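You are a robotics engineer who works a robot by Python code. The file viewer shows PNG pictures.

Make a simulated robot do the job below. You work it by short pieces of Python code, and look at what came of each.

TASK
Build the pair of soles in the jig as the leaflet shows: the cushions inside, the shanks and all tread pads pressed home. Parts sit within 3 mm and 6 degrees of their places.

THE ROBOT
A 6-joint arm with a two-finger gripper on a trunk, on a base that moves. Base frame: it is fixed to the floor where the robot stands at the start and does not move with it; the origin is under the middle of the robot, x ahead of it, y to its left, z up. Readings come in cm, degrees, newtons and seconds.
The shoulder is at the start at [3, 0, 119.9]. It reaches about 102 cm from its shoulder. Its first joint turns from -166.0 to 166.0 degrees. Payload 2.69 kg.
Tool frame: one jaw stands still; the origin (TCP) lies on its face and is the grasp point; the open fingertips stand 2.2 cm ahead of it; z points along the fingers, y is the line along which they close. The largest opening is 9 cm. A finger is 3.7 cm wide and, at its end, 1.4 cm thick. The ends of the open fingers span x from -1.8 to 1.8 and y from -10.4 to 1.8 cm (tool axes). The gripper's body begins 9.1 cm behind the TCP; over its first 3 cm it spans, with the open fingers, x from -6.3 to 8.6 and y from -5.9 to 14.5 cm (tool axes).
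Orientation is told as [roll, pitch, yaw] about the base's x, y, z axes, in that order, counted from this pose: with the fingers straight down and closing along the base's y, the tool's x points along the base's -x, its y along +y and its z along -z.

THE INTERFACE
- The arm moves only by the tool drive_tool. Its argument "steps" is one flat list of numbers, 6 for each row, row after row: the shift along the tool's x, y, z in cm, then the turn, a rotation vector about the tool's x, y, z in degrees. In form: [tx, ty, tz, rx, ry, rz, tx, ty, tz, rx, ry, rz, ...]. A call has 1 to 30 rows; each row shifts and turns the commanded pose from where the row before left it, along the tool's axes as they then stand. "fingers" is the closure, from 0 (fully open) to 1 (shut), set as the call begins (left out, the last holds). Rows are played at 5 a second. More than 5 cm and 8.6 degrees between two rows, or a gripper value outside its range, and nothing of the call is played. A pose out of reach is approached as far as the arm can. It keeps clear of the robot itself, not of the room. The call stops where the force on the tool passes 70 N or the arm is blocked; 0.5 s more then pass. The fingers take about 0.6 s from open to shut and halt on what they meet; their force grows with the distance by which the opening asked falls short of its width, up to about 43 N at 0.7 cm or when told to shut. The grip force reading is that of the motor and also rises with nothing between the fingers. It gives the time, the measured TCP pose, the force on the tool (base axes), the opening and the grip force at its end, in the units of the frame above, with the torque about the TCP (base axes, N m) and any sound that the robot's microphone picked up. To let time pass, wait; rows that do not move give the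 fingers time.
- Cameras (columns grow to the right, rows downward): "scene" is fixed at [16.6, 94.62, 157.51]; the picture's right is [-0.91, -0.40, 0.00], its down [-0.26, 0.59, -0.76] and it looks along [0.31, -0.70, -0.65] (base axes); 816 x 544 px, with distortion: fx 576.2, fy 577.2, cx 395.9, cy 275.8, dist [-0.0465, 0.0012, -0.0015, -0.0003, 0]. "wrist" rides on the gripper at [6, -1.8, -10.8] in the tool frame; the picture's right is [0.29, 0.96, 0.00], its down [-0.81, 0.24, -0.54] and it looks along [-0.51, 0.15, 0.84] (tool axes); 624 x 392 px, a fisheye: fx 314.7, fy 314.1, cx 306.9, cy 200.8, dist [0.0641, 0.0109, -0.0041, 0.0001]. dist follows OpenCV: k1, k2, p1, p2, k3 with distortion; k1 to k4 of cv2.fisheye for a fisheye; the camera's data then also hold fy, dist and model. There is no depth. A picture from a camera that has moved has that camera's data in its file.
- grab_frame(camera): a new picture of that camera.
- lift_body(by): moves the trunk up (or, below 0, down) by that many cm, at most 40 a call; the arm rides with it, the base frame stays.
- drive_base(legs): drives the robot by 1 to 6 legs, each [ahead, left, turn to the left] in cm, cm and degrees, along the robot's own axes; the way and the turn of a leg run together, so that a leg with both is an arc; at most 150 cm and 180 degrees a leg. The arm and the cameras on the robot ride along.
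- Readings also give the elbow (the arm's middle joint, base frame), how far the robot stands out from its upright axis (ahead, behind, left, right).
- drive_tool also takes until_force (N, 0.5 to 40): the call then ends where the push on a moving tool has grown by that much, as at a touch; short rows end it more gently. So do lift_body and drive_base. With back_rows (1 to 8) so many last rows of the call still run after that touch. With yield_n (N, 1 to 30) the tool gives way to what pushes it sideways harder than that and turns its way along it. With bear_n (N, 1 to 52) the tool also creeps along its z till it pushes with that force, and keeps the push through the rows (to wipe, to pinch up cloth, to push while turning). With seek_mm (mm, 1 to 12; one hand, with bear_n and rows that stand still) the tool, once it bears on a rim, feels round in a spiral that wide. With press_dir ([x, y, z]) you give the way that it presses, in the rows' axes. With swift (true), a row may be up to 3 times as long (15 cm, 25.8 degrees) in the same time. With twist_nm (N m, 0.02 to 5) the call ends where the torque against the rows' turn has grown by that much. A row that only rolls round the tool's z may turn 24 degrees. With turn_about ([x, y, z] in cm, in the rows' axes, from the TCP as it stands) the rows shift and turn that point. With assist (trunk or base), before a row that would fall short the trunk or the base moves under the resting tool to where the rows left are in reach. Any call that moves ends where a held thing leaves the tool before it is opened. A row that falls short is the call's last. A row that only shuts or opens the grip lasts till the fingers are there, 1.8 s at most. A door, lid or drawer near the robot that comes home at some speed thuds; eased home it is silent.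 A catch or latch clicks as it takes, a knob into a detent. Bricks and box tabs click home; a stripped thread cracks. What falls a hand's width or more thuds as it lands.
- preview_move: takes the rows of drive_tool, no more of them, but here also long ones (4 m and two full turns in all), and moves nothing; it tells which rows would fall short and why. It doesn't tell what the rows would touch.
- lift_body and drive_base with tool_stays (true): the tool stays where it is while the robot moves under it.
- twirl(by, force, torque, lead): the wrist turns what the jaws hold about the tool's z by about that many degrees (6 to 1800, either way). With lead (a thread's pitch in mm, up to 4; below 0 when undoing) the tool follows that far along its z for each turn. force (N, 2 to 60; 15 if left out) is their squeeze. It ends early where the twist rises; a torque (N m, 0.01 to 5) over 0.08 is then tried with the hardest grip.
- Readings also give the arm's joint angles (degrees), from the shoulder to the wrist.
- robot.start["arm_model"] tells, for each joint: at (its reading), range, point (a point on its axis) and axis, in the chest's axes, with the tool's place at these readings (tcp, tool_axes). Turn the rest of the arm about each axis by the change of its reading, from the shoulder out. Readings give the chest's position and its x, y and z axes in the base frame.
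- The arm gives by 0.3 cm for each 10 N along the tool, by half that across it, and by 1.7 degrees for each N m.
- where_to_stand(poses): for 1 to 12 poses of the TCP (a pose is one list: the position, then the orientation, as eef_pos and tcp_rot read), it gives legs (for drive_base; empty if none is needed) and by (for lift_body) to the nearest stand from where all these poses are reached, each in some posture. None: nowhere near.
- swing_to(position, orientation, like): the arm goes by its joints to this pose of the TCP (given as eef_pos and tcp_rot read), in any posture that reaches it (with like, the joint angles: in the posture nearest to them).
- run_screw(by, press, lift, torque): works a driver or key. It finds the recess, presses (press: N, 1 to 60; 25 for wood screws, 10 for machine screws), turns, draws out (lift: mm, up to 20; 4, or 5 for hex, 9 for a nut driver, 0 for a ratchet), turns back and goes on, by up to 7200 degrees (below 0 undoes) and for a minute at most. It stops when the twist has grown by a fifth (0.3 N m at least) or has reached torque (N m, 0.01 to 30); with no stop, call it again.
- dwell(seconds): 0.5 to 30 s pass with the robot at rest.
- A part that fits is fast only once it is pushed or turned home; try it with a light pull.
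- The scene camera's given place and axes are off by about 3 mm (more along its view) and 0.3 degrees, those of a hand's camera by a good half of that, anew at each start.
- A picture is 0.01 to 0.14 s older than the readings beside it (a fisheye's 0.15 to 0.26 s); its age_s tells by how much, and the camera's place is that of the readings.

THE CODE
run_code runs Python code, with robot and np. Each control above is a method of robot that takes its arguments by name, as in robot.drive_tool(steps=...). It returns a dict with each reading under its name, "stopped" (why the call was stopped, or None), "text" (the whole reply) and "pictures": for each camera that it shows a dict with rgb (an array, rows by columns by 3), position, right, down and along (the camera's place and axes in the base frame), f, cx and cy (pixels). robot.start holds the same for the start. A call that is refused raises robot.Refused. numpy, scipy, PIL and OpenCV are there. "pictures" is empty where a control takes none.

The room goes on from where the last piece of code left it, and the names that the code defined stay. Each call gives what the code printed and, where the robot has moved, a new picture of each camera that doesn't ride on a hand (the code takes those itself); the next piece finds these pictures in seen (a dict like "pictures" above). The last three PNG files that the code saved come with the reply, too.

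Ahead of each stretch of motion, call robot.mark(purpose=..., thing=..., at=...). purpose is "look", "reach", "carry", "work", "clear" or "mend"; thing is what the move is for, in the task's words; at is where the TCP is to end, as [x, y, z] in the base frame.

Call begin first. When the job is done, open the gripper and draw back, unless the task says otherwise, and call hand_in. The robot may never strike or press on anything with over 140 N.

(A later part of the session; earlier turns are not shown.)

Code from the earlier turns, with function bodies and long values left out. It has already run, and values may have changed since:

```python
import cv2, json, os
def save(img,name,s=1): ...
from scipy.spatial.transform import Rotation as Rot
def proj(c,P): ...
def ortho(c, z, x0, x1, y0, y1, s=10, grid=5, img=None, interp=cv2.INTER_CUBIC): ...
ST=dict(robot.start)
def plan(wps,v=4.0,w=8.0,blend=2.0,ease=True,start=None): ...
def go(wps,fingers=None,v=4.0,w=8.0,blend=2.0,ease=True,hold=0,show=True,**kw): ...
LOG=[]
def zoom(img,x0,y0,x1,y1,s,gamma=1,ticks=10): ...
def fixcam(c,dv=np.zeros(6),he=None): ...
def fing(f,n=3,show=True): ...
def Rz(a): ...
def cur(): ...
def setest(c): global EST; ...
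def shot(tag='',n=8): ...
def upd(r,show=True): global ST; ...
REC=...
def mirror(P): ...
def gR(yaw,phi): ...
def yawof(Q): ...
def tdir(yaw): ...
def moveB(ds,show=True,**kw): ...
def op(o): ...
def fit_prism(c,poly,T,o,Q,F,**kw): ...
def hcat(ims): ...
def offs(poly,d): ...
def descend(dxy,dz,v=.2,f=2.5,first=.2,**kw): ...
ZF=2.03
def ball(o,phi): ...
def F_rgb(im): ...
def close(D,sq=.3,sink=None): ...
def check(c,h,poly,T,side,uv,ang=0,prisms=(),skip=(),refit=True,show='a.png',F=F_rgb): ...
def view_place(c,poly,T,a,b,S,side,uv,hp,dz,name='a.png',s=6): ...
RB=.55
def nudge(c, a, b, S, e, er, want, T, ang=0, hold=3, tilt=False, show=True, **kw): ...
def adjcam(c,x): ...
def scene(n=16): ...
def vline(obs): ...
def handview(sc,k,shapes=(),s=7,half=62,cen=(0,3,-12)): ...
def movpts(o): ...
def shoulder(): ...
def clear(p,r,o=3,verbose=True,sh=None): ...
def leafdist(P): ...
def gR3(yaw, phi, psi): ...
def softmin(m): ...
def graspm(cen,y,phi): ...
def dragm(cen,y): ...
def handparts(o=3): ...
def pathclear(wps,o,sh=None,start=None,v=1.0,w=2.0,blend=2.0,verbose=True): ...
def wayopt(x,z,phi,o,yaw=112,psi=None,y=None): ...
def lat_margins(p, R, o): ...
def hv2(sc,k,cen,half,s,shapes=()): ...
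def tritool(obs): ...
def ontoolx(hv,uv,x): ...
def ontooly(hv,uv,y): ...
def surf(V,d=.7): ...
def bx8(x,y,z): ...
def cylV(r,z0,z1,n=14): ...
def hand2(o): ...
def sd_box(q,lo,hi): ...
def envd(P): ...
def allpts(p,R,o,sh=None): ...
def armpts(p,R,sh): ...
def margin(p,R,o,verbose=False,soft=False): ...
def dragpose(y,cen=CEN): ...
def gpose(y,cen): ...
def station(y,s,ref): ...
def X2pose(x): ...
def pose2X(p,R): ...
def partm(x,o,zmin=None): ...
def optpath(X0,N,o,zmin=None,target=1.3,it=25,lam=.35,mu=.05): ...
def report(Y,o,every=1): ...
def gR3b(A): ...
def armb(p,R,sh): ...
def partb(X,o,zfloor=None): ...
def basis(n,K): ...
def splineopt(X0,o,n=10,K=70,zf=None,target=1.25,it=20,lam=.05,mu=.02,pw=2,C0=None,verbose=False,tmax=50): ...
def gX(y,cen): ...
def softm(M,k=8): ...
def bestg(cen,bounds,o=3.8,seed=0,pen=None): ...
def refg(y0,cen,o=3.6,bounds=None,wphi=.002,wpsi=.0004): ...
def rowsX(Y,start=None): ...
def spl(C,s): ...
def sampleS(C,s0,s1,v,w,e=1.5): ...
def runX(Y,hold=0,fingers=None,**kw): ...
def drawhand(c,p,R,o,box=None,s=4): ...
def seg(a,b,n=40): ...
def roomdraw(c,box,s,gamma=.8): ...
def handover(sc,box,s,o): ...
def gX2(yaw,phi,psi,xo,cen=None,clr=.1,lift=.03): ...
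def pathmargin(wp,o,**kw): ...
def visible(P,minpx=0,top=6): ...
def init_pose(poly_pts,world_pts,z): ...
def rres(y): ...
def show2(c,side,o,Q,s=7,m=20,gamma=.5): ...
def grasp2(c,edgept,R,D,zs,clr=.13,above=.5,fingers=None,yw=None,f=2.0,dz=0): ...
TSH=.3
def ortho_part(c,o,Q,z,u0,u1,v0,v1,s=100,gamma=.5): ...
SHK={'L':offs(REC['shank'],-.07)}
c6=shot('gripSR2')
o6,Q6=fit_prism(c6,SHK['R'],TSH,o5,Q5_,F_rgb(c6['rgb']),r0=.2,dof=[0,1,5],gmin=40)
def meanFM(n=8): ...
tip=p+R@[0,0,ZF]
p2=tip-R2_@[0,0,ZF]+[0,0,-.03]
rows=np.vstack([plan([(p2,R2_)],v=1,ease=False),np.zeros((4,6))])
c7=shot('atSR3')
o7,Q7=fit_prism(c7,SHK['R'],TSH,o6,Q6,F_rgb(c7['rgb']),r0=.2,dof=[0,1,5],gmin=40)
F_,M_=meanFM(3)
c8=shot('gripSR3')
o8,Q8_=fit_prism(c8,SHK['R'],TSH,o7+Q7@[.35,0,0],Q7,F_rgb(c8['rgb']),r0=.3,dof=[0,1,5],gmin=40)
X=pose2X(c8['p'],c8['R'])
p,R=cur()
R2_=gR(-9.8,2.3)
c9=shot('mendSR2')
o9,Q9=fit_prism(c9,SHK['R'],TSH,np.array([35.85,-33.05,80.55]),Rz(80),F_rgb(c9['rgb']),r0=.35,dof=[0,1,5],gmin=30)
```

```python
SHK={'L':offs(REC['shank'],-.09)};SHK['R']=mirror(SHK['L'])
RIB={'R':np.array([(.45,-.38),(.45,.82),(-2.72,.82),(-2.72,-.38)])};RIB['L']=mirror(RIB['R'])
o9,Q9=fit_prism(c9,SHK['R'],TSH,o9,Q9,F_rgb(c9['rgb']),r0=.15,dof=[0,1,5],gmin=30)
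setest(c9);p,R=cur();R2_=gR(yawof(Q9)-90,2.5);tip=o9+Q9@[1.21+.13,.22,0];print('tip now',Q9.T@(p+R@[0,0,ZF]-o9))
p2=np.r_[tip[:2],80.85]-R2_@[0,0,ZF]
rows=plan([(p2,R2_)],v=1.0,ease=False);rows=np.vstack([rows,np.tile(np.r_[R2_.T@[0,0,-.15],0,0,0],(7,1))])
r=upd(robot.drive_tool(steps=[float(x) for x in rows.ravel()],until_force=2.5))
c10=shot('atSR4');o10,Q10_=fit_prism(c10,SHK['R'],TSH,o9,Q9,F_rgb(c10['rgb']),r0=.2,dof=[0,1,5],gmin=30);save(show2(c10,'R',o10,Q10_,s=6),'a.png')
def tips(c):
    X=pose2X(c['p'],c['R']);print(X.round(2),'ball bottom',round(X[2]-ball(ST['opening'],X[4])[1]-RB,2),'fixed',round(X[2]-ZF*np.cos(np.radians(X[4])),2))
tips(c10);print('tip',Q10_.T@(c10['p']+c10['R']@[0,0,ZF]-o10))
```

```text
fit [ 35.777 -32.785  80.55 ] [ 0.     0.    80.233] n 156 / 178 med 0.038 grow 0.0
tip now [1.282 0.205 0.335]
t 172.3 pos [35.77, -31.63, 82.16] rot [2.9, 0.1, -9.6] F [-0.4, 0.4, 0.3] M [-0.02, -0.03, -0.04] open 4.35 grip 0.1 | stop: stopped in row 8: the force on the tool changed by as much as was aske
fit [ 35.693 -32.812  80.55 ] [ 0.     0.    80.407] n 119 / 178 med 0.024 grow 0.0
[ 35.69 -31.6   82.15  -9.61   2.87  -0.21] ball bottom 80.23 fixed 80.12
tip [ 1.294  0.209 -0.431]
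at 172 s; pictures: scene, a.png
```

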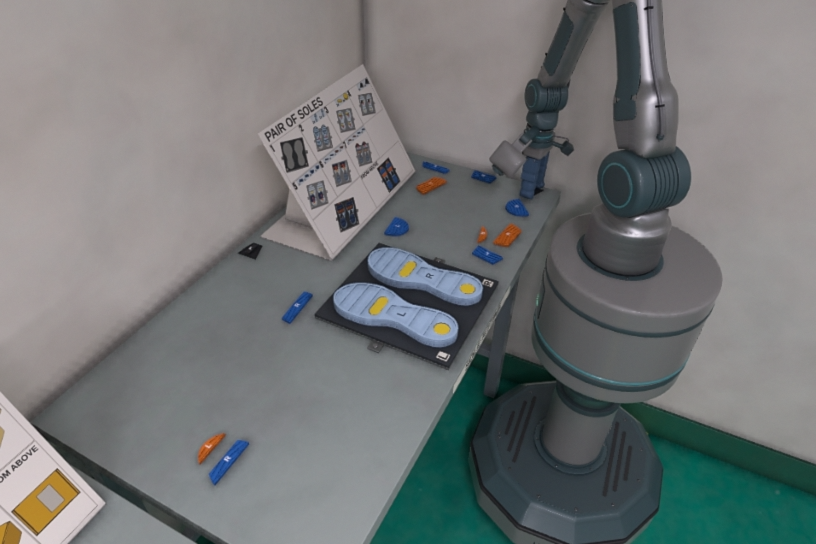

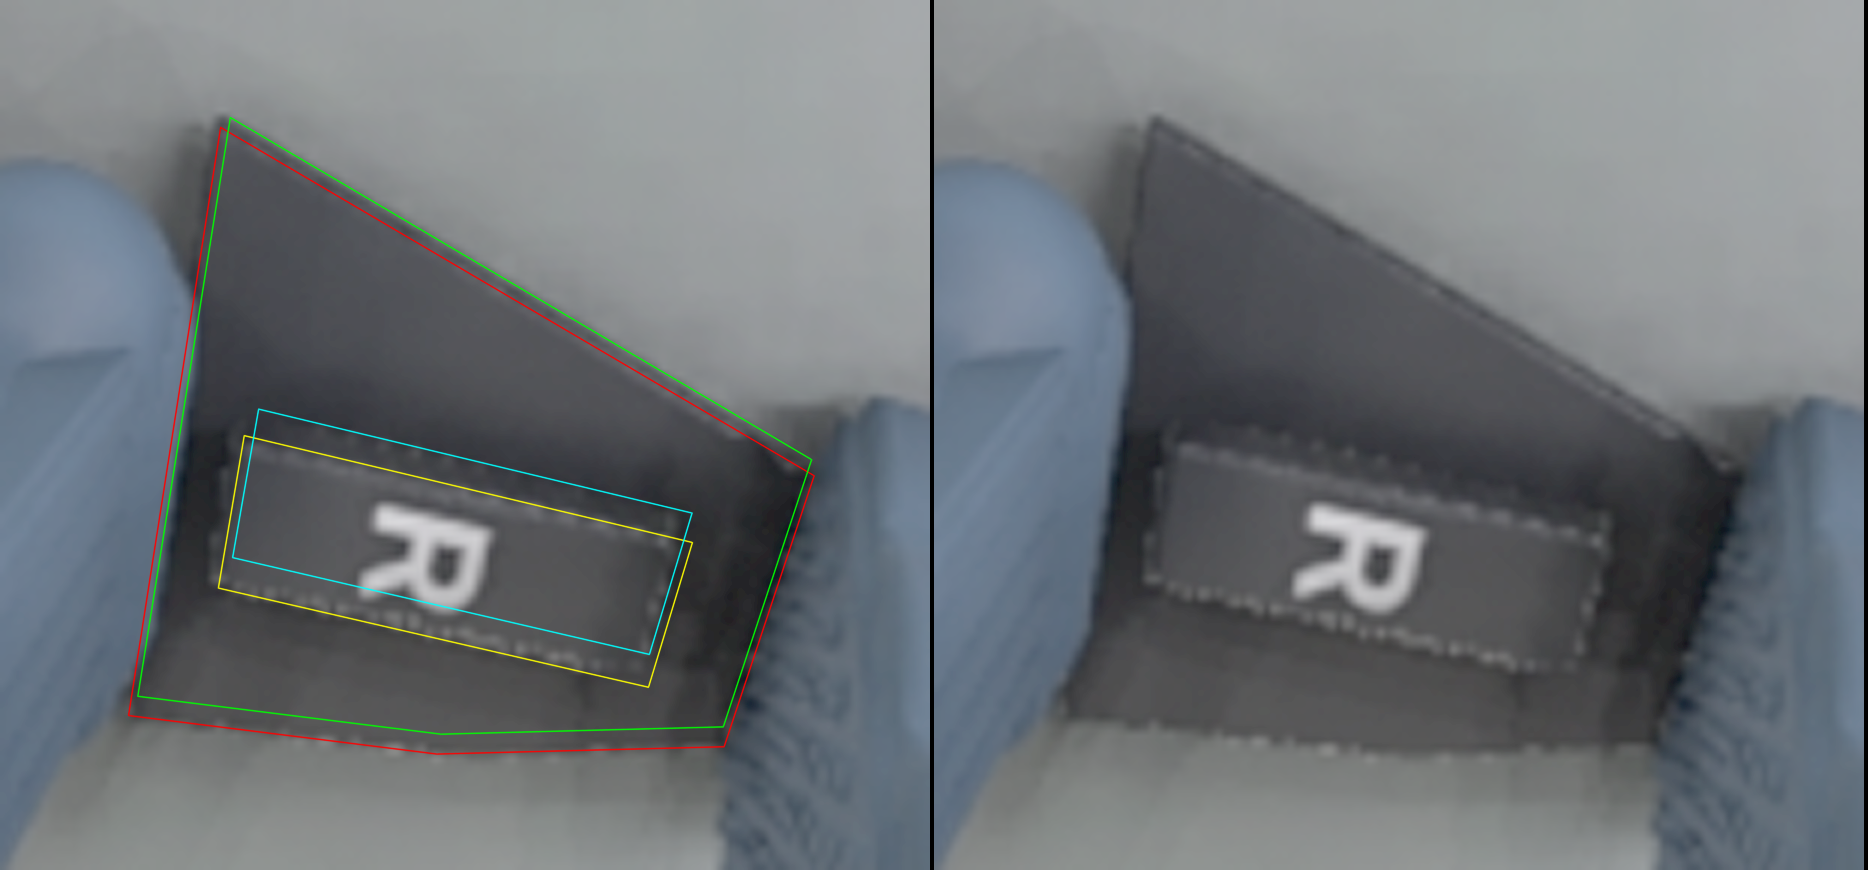

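```python
robot.mark(purpose='reach',thing='R shank',at=[35.7,-31.5,82.15])
setest(c10);p,R=cur();R2_=gR(-9.6,0.0);tip=p+R@[0,0,ZF];p2=tip-R2_@[0,0,ZF]+[0,0,-.06]
rows=np.vstack([plan([(p2,R2_)],v=1,ease=False),np.zeros((1,6))])
r=upd(robot.drive_tool(steps=[float(x) for x in rows.ravel()]))
r=fing(op(3.70),5)
F_,M_=meanFM(3);print(F_,M_,'lever y',100*(M_[0]-.02*F_[1])/F_[2])
c11=shot('gripSR4');o11,Q11=fit_prism(c11,SHK['R'],TSH,o10,Q10_,F_rgb(c11['rgb']),r0=.2,dof=[0,1,5],gmin=30);save(show2(c11,'R',o11,Q11,s=6),'a.png');tips(c11)
```

```text
t 172.9 pos [35.75, -31.54, 82.12] rot [0.0, -0.1, -9.5] F [0.5, 0.1, -0.7] M [0.0, -0.01, 0.03] open 4.35 grip 0.1 | stop: 
t 174.5 pos [35.77, -31.48, 82.5] rot [-1.0, -0.3, -9.6] F [-1.5, 1.5, 9.5] M [-0.38, 0.09, -0.06] open 3.69 grip 0.0 | stop: 
    ['mean force: [-0.76, 0.85, 7.15]']
[-0.733  1.     9.533] [-0.353  0.093 -0.04 ] lever y -3.9160839160839163
fit [ 35.79  -32.817  80.55 ] [ 0.     0.    79.772] n 115 / 178 med 0.027 grow 0.0
[ 35.73 -31.48  82.5   -9.6   -1.09   0.31] ball bottom 80.92 fixed 80.47
at 175 s; pictures: scene, a.png
```

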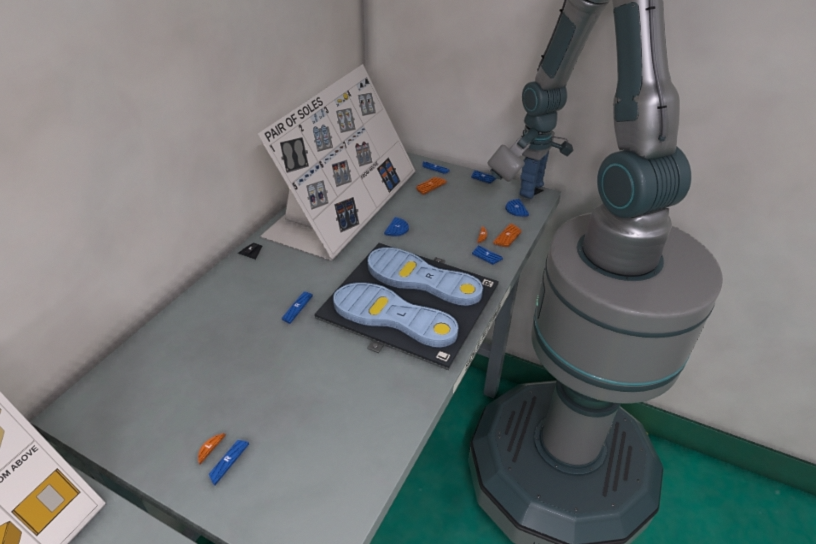

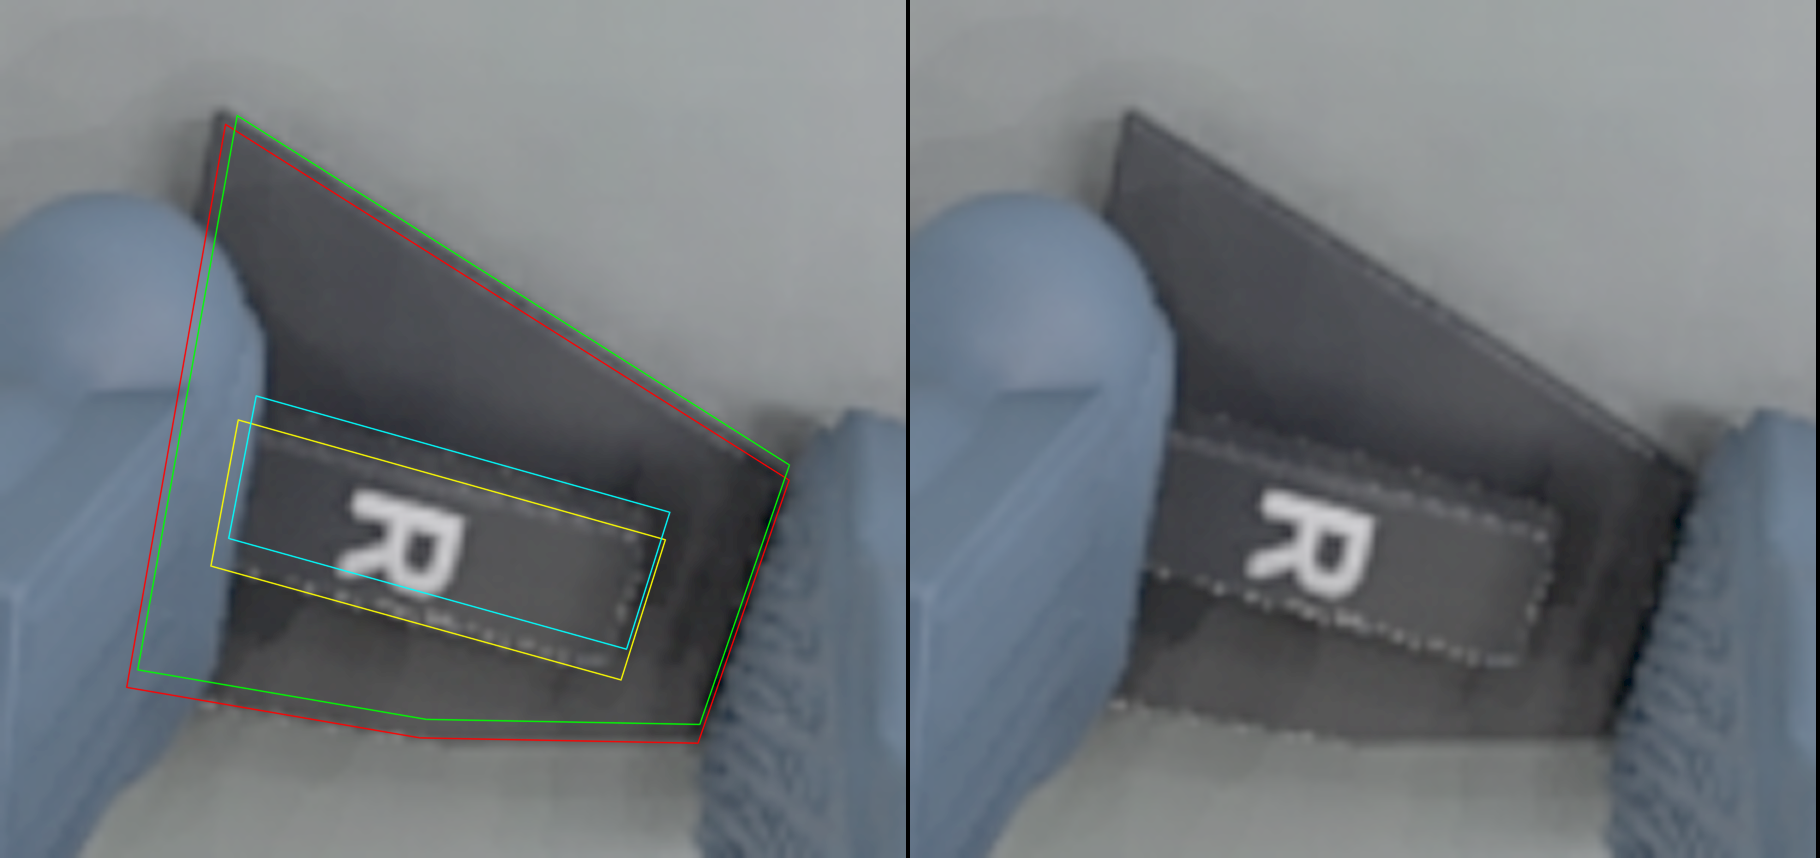

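```python
robot.mark(purpose='mend',thing='R shank',at=[35.6,-32.4,83.3])
setest(c11);p,R=cur();R2_=gR(-10,6.5)
tip=o11+Q11@[.45+.1,.22,0];p2=np.r_[tip[:2],81.3+.3]-R2_@[0,0,ZF]
r=go([(p+[0,0,.8],R),(p2,R2_)],v=1,blend=.3,hold=1)
r=fing(op(3.39),4)
c12=shot('mendSR3');o12,Q12=fit_prism(c12,SHK['R'],TSH,np.r_[o11[:2],80.45],Q11,F_rgb(c12['rgb']),r0=.3,dof=[0,1,5],gmin=30);save(show2(c12,'R',o12,Q12,s=6),'a.png');tips(c12)
print('tip',Q12.T@(c12['p']+c12['R']@[0,0,ZF]-o12))
```

```text
t 176.8 pos [35.66, -32.47, 83.24] rot [7.3, -0.2, -10.0] F [0.3, -0.1, 0.5] M [-0.04, -0.02, -0.02] open 3.73 grip 0.1 | stop: 
t 177.8 pos [35.66, -32.5, 83.21] rot [7.4, -0.2, -10.0] F [-0.5, -0.1, 0.5] M [-0.02, 0.0, 0.0] open 3.44 grip 0.1 | stop: 
    ['mean force: [0.21, -0.17, -0.1]']
fit [ 35.848 -33.036  80.45 ] [ 0.     0.    77.276] n 60 / 120 med 0.031 grow 0.0
[ 35.63 -32.47  83.27  -9.98   7.4    0.16] ball bottom 81.12 fixed 81.25
tip [0.766 0.349 0.803]
at 178 s; pictures: scene, a.png
```

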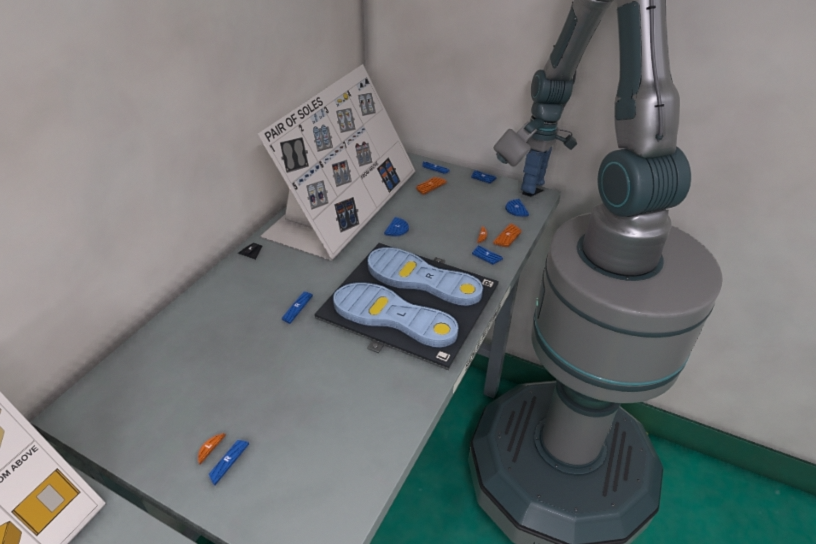

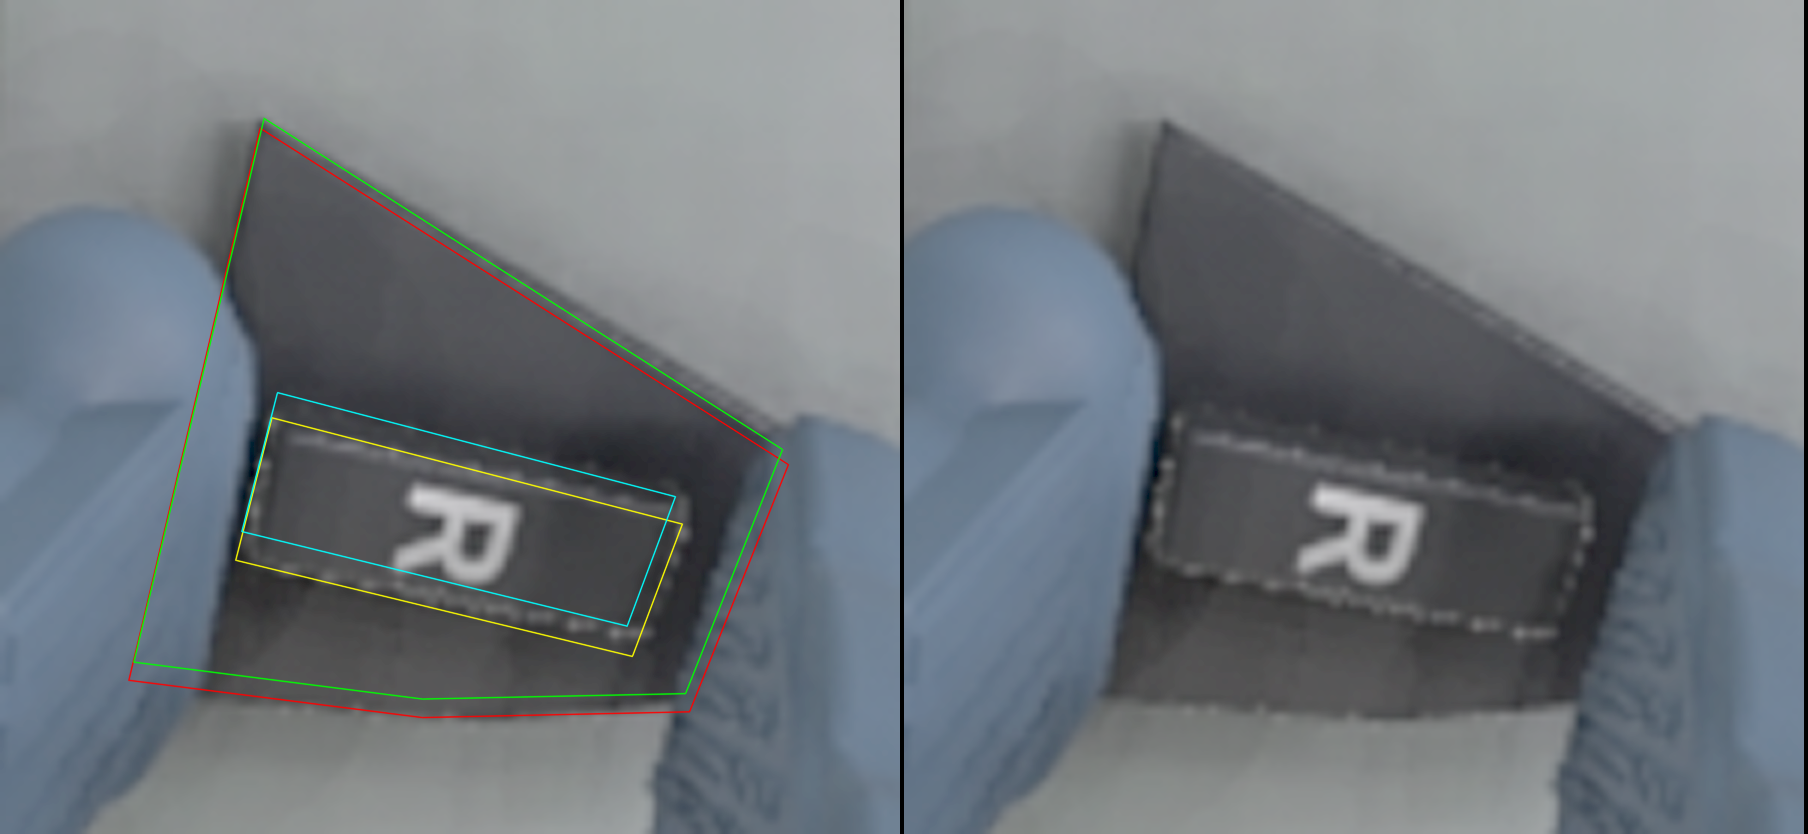

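```python
print([(i,l['tag'],l['open']) for i,l in enumerate(LOG)])
sel={}
for i,l in enumerate(LOG): sel.setdefault(round(l['open']),i)
ims=[]
for o_r,i in sorted(sel.items()):
    k_=fixcam(LOG[i]);o_=LOG[i]['open'];P_=k_['p']+k_['R']@[0,-o_-.5,-8.5+np.sqrt(9.8**2-(4.77-o_-.5)**2)];uv=proj(k_,P_[None])[0]
    x0,y0=int(max(uv[0]-60,0)),int(max(uv[1]-62,0));im=zoom(k_['rgb'],x0,y0,x0+100,y0+130,5,.7,10);cv2.putText(im,'%d o=%.2f'%(i,o_),(200,60),0,.8,(255,0,0),2);ims.append(im)
print(len(ims));save(hcat(ims[:4]),'a.png');save(hcat(ims[4:]),'b.png')
```

```text
[(0, 'start', 9), (1, 'leaflet', 8.99), (2, 'hoverL', 7.69), (3, 'hoverL2', 7.69), (4, 'atL', 7.0), (5, 'gripL', 5.92), (6, 'carryL', 5.92), (7, 'overL', 5.92), (8, 'seatedL', 7.19), (9, 'hoverR', 7.19), (10, 'gripR', 5.89), (11, 'overR', 5.89), (12, 'rimR', 5.89), (13, 'hoverC1', 3.61), (14, 'preC1', 3.29), (15, 'touchC1', 3.29), (16, 'gripC1', 2.72), (17, 'overC1', 2.72), (18, 'downC1', 2.72), (19, 'relC1', 3.21), (20, 'pressC1', 3.15), (21, 'hoverA', 2.5), (22, 'touchA', 2.5), (23, 'gripA', 1.93), (24, 'overA', 1.93), (25, 'downA', 1.89), (26, 'downA2', 1.89), (27, 'downA3', 1.89), (28, 'downA4', 1.85), (29, 'downA5', 1.89), (30, 'downA6', 1.89), (31, 'relA', 2.26), (32, 'hoverB', 2.61), (33, 'gripB', 1.85), (34, 'overB', 1.85), (35, 'downB', 1.85), (36, 'relB', 2.15), (37, 'mouth', 0.96), (38, 'ctx', 0.96), (39, 'gap1', 0.96), (40, 'gap2', 3.76), (41, 'gap3', 3.76), (42, 'gap4', 3.76), (43, 'gap5', 3.76), (44, 'gap6', 2.76), (45, 'gap7', 2.76), (46, 'out', 2.76), (47, 'Lheel', 2.76), (48, 'Lheel2', 2.76), (49, 'Lheel3', 2.76), (50, 'Lheel4', 2.76), (51, 'Lheel5', 2.76), (52, 'Lheel6', 3.16), (53, 'hoverSR', 3.16), (54, 'atSR', 3.57), (55, 'gripSR', 2.57), (56, 'mendSR', 3.74), (57, 'atSR2', 3.74), (58, 'gripSR2',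 3.02), (59, 'atSR3', 3.38), (60, 'gripSR3', 2.87), (61, 'mendSR2', 4.35), (62, 'atSR4', 4.35), (63, 'gripSR4', 3.69), (64, 'mendSR3', 3.44)]
8
at 178 s; pictures: none, as the robot has not moved
```

```python
save(hcat(ims[:3]),'a.png');save(hcat(ims[3:6]),'b.png');save(hcat(ims[6:]),'w.png')
```

```text
at 178 s; pictures: a.png, b.png, w.png
```

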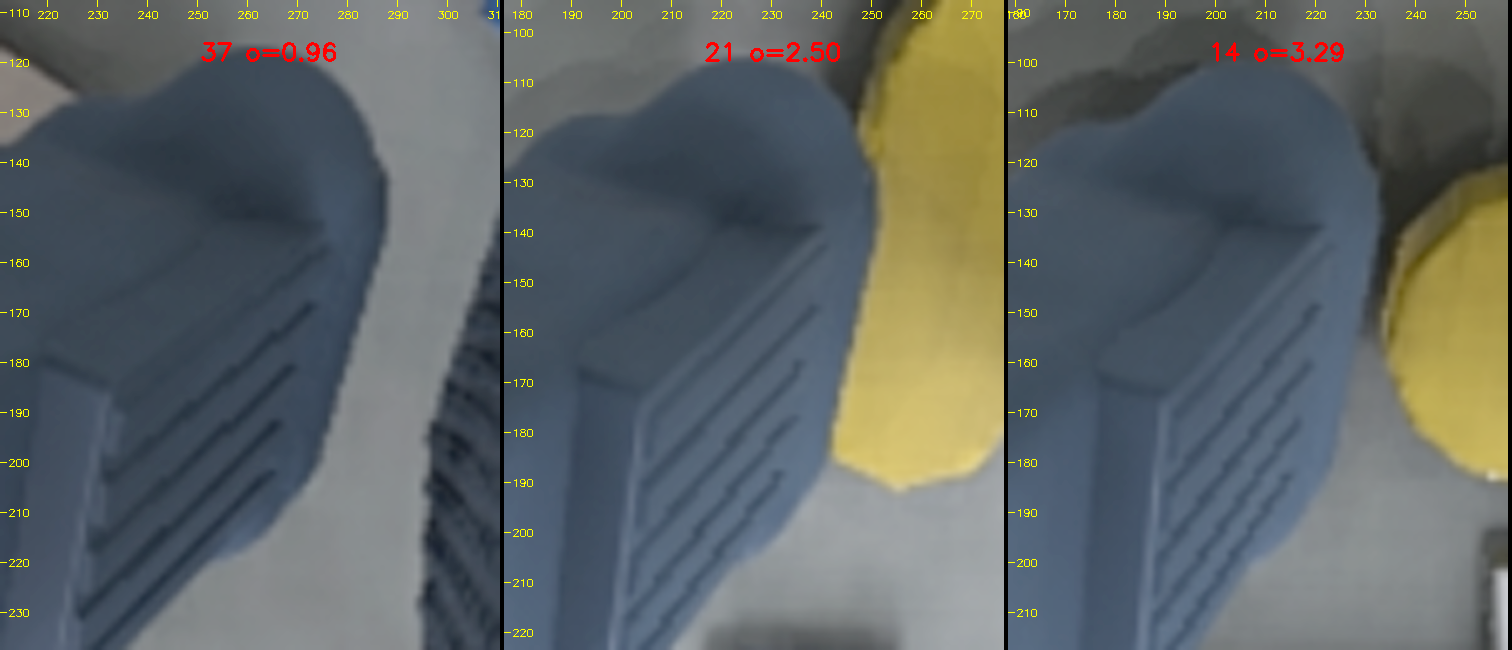

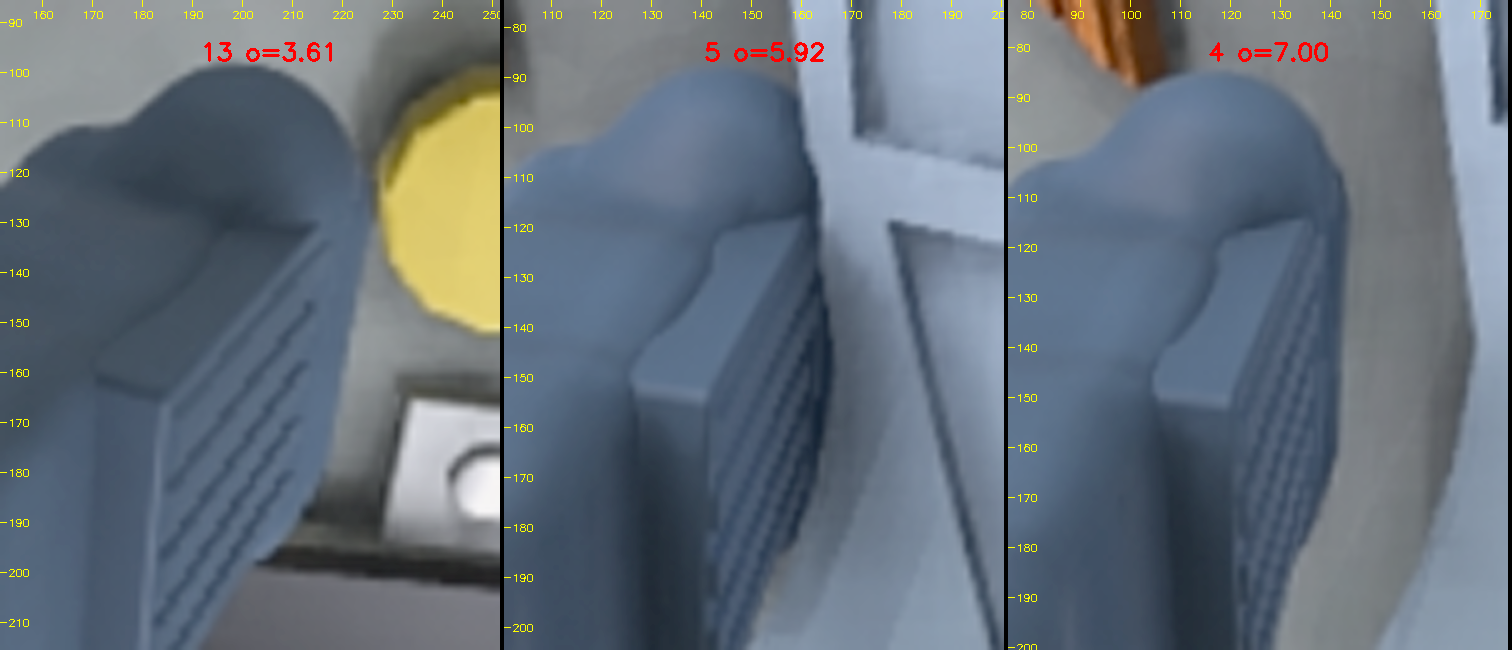

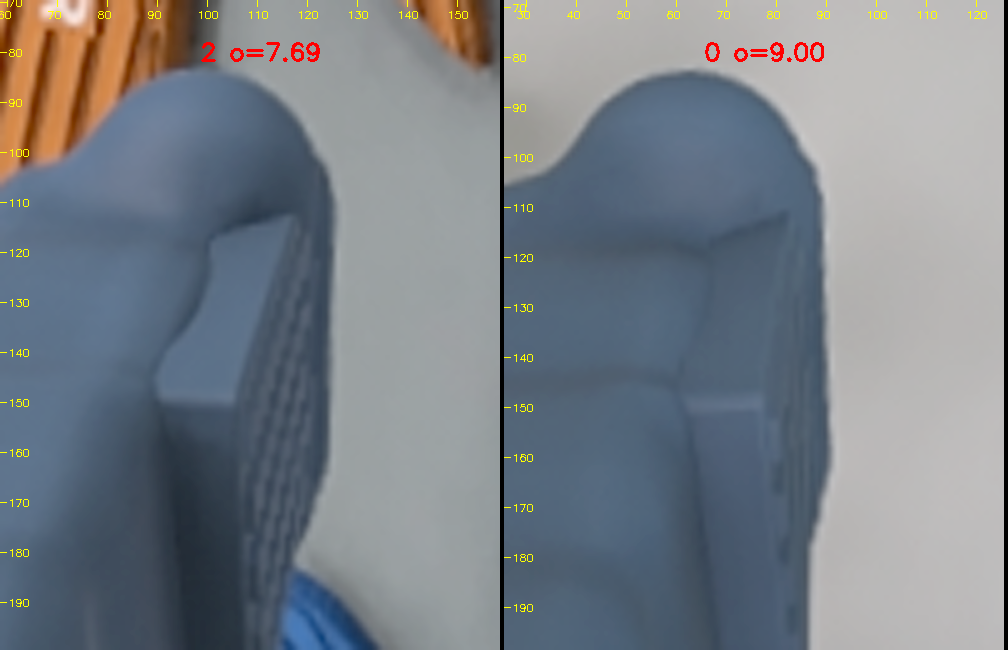

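```python
robot.mark(purpose='reach',thing='R shank',at=[35.6,-32.6,82.5])
setest(c12);d=-.15*tdir(-10)
r=descend(d[:2],1.0,v=.15,f=2.5,first=.15)
z_touch=r['eef_pos'][2]
r=moveB([(0,0,-.16),(0,0,0),(0,0,0)])
F_,M_=meanFM(4);print(F_,M_,'lever y',100*(M_[0]-.02*F_[1])/F_[2])
c13=shot('atSR5');tips(c13);save(zoom(c13['rgb'],195,75,345,215,7,.5,10),'a.png')
```

```text
t 179.7 pos [35.7, -32.7, 82.48] rot [7.4, -0.2, -10.0] F [-0.4, 0.8, 1.0] M [-0.03, 0.05, -0.02] open 3.44 grip 0.0 | stop: stopped in row 7: the force on the tool changed by as much as was aske
t 180.4 pos [35.72, -32.57, 82.53] rot [7.3, -0.2, -10.1] F [1.1, -0.3, 3.6] M [-0.02, -0.01, 0.02] open 3.44 grip 0.1 | stop: 
    ['mean force: [1.09, -0.59, 3.78]']
[ 0.775 -0.3    3.85 ] [-0.033 -0.01   0.015] lever y -0.6883116883116884
[ 35.61 -32.59  82.49 -10.03   7.24   0.17] ball bottom 80.35 fixed 80.47
at 182 s; pictures: scene, a.png
```

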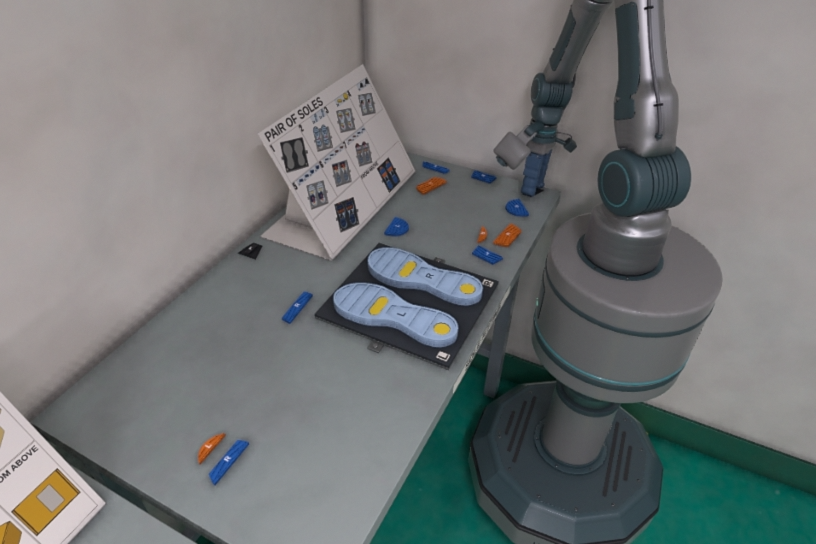

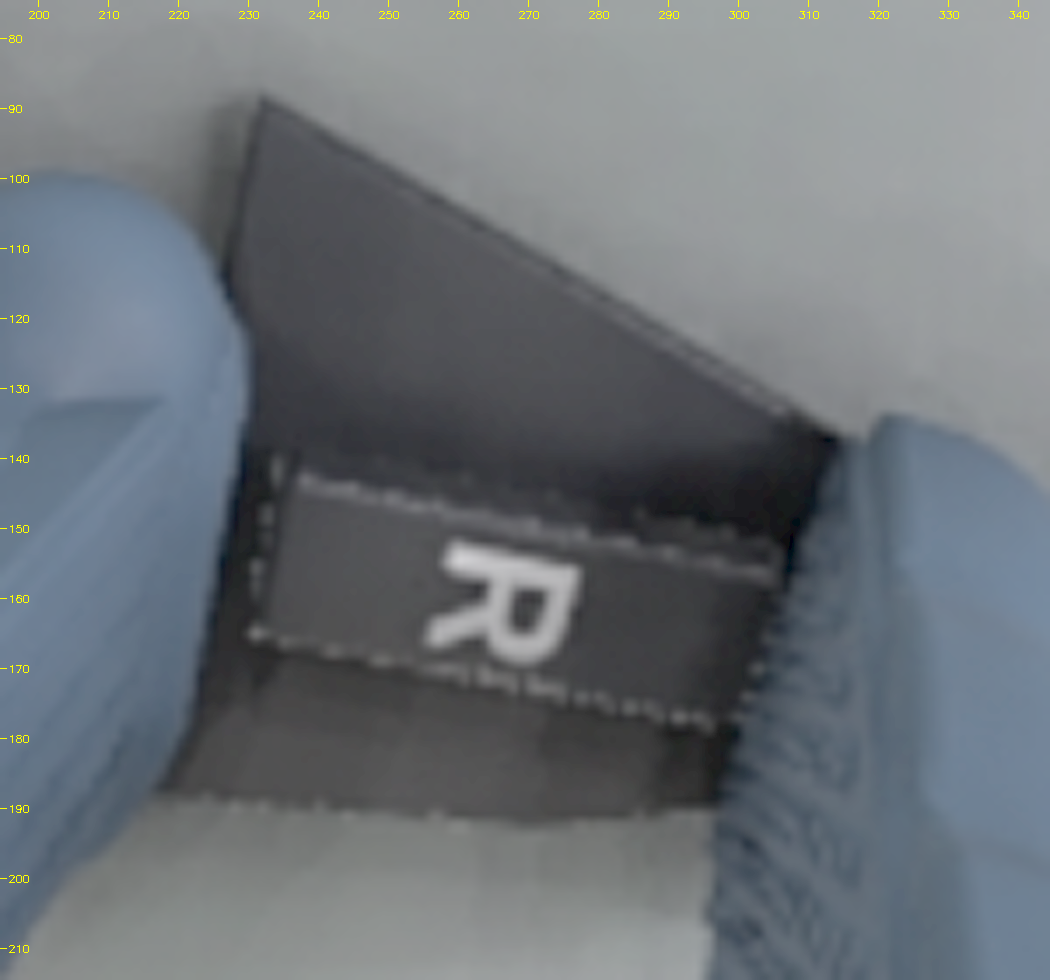

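```python
def rot_about_tip(dphi,dz,n=1,hold=1,**kw):
    p,R=cur();R2_=R@Rot.from_euler('x',-dphi,degrees=True).as_matrix();tip=p+R@[0,0,ZF];p2=tip-R2_@[0,0,ZF]+[0,0,dz]
    rows=np.vstack([np.tile(np.r_[R.T@(p2-p),-dphi,0,0]/n,(n,1)),np.zeros((hold,6))]);return upd(robot.drive_tool(steps=[float(x) for x in rows.ravel()],**kw))
def state(tag,name='a.png'):
    F_,M_=meanFM(4);print('   F',F_.round(2),'M',M_.round(3),'lever y',round(100*(M_[0]-.02*F_[1])/F_[2],2),'open',ST['opening'],'grip',ST['grip_force'])
    c=shot(tag);tips(c);save(zoom(c['rgb'],195,75,345,215,7,.5,10),name);return c
r=rot_about_tip(.6,-.1)
r=fing(op(3.03),4)
c14=state('gripSR5')
```

```text
t 182.1 pos [35.73, -32.58, 82.53] rot [7.6, 0.2, -10.1] F [-1.9, 1.1, 7.5] M [-0.1, 0.02, 0.01] open 3.44 grip 0.0 | stop: 
t 183.3 pos [35.7, -32.74, 82.56] rot [7.4, 0.1, -10.1] F [-0.8, -0.9, 11.7] M [-0.31, 0.08, -0.01] open 2.9 grip 0.0 | stop: 
    ['mean force: [-1.03, -0.02, 9.14]']
   F [-0.82 -0.35 11.65] M [-0.355  0.095 -0.012] lever y -2.99 open 2.9 grip 0.1
[ 35.64 -32.68  82.61 -10.13   7.31  -0.16] ball bottom 80.6 fixed 80.59
at 185 s; pictures: scene, a.png
```

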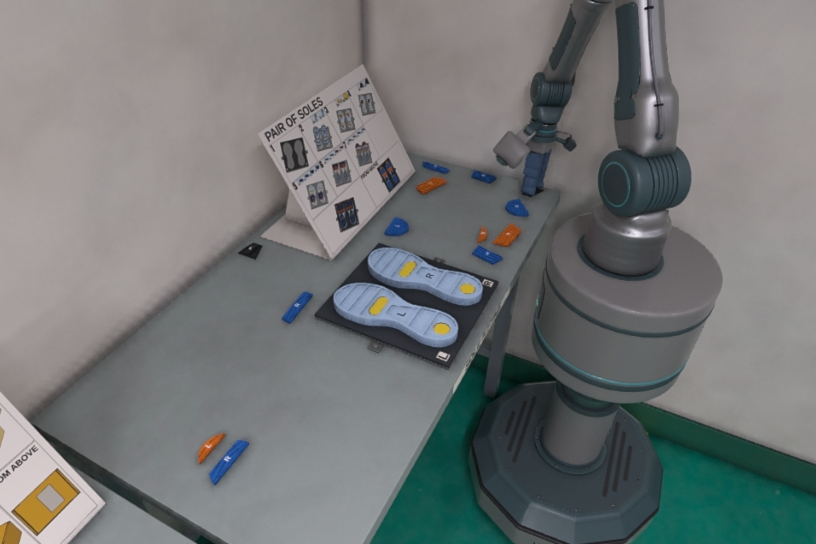

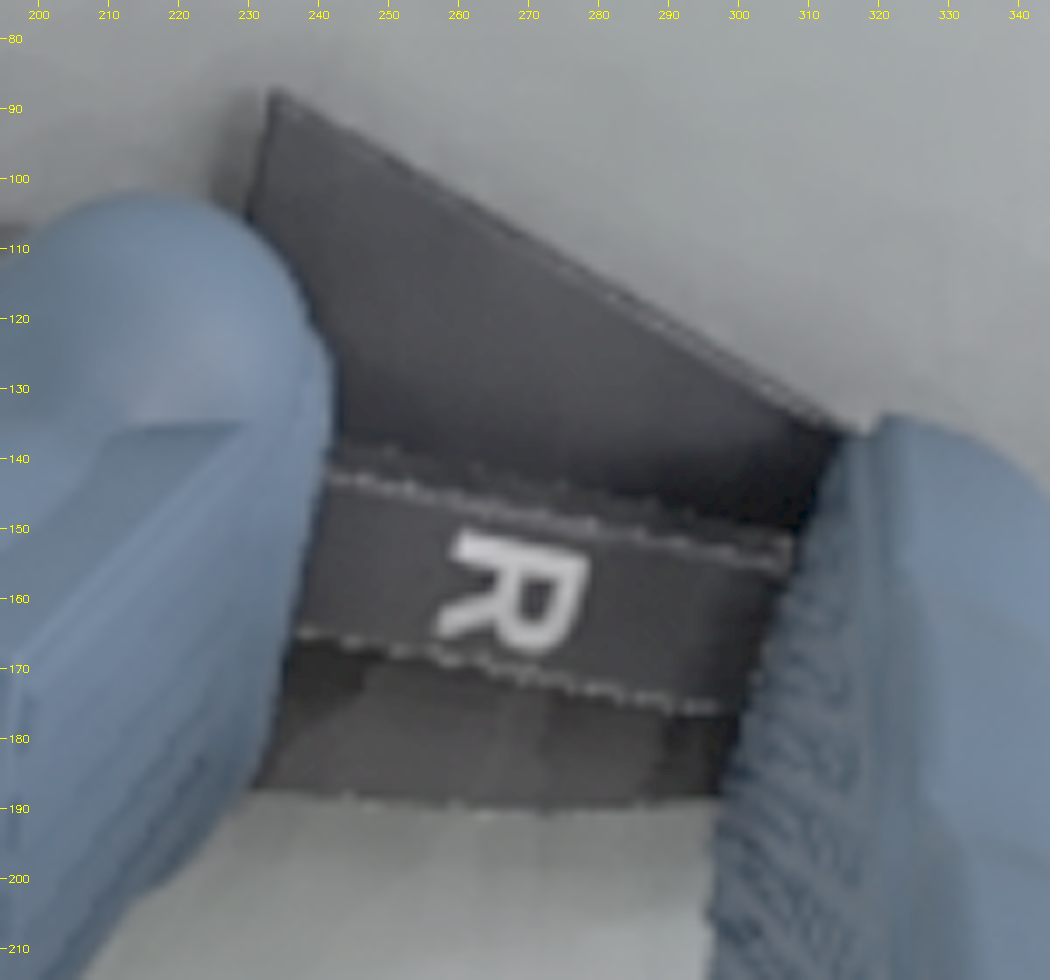

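```python
r=fing(op(2.70),4)
c15=state('gripSR6')
```

```text
t 185.7 pos [35.68, -32.76, 82.84] rot [6.9, 0.1, -10.2] F [-0.8, 0.5, 16.5] M [-0.59, 0.17, -0.07] open 2.69 grip 3.9 | stop: 
    ['mean force: [-1.24, -0.65, 15.81]']
   F [-1.25 -0.62 17.3 ] M [-0.59  0.18 -0.02] lever y -3.34 open 2.69 grip 3.1
[ 35.64 -32.75  82.83 -10.21   6.81   0.07] ball bottom 80.91 fixed 80.82
at 187 s; pictures: scene, a.png
```

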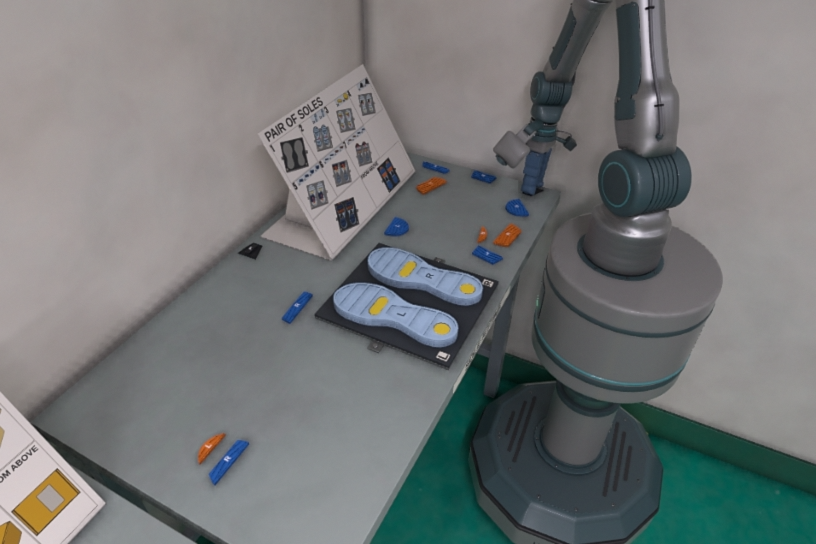

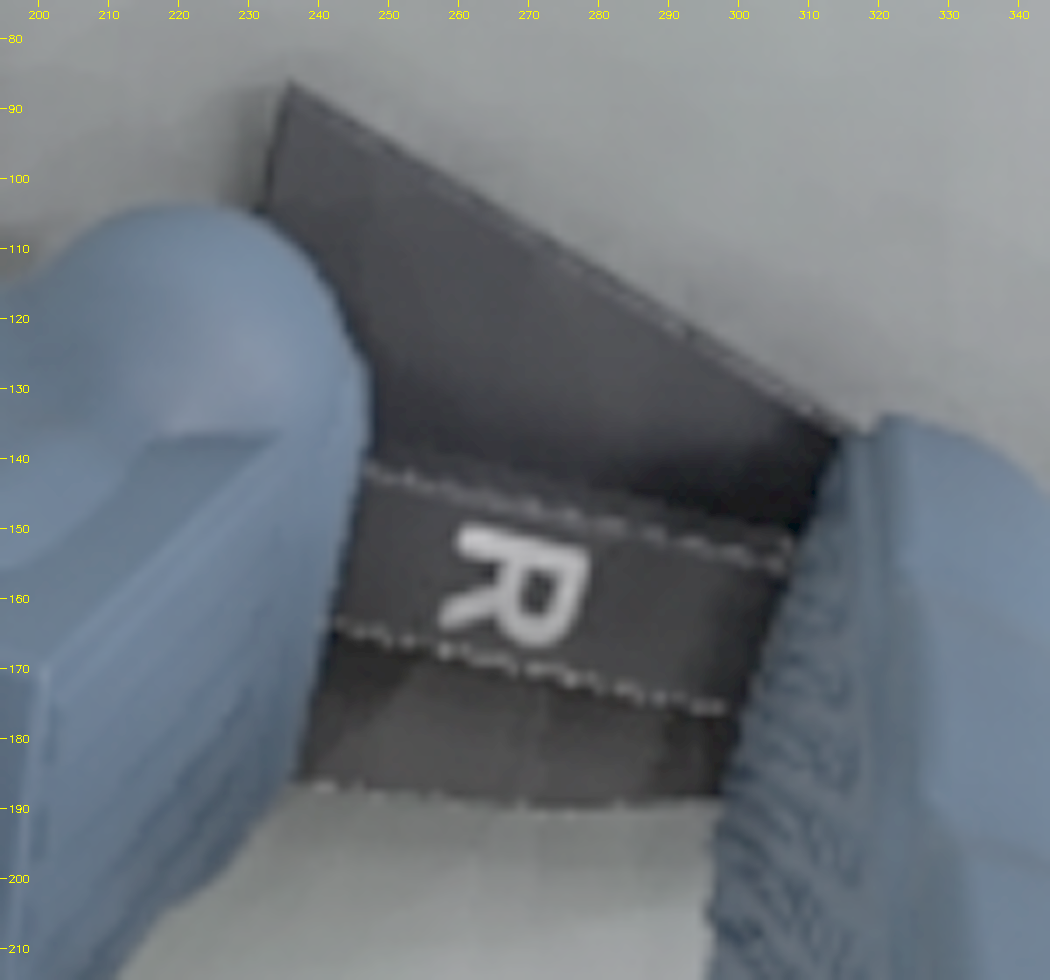

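```python
robot.mark(purpose='mend',thing='R shank',at=[35.6,-32.7,83.5])
r=moveB([(0,0,.2)]*4+[(0,0,.35)]+[(0,0,0)]*3)
c16=shot('liftSR');tips(c16);save(zoom(c16['rgb'],140,60,360,230,5,.5,10),'a.png')
save(hcat([ortho(k_,80.1,30,41,-40,-29,50,1) for k_ in (c9,c16,fixcam(LOG[32]))]),'b.png')
```

```text
t 188.6 pos [35.64, -32.7, 83.27] rot [8.0, 0.0, -10.1] F [-0.5, 0.1, 0.4] M [0.0, -0.01, -0.02] open 2.62 grip 0.1 | stop: stopped in row 7: the held thing left the tool; the commanded pose is 
    ['mean force: [-0.32, -0.25, 0.37]']
[ 35.54 -32.7   83.32 -10.16   7.95  -0.03] ball bottom 81.35 fixed 81.31
at 189 s; pictures: scene, a.png, b.png
```

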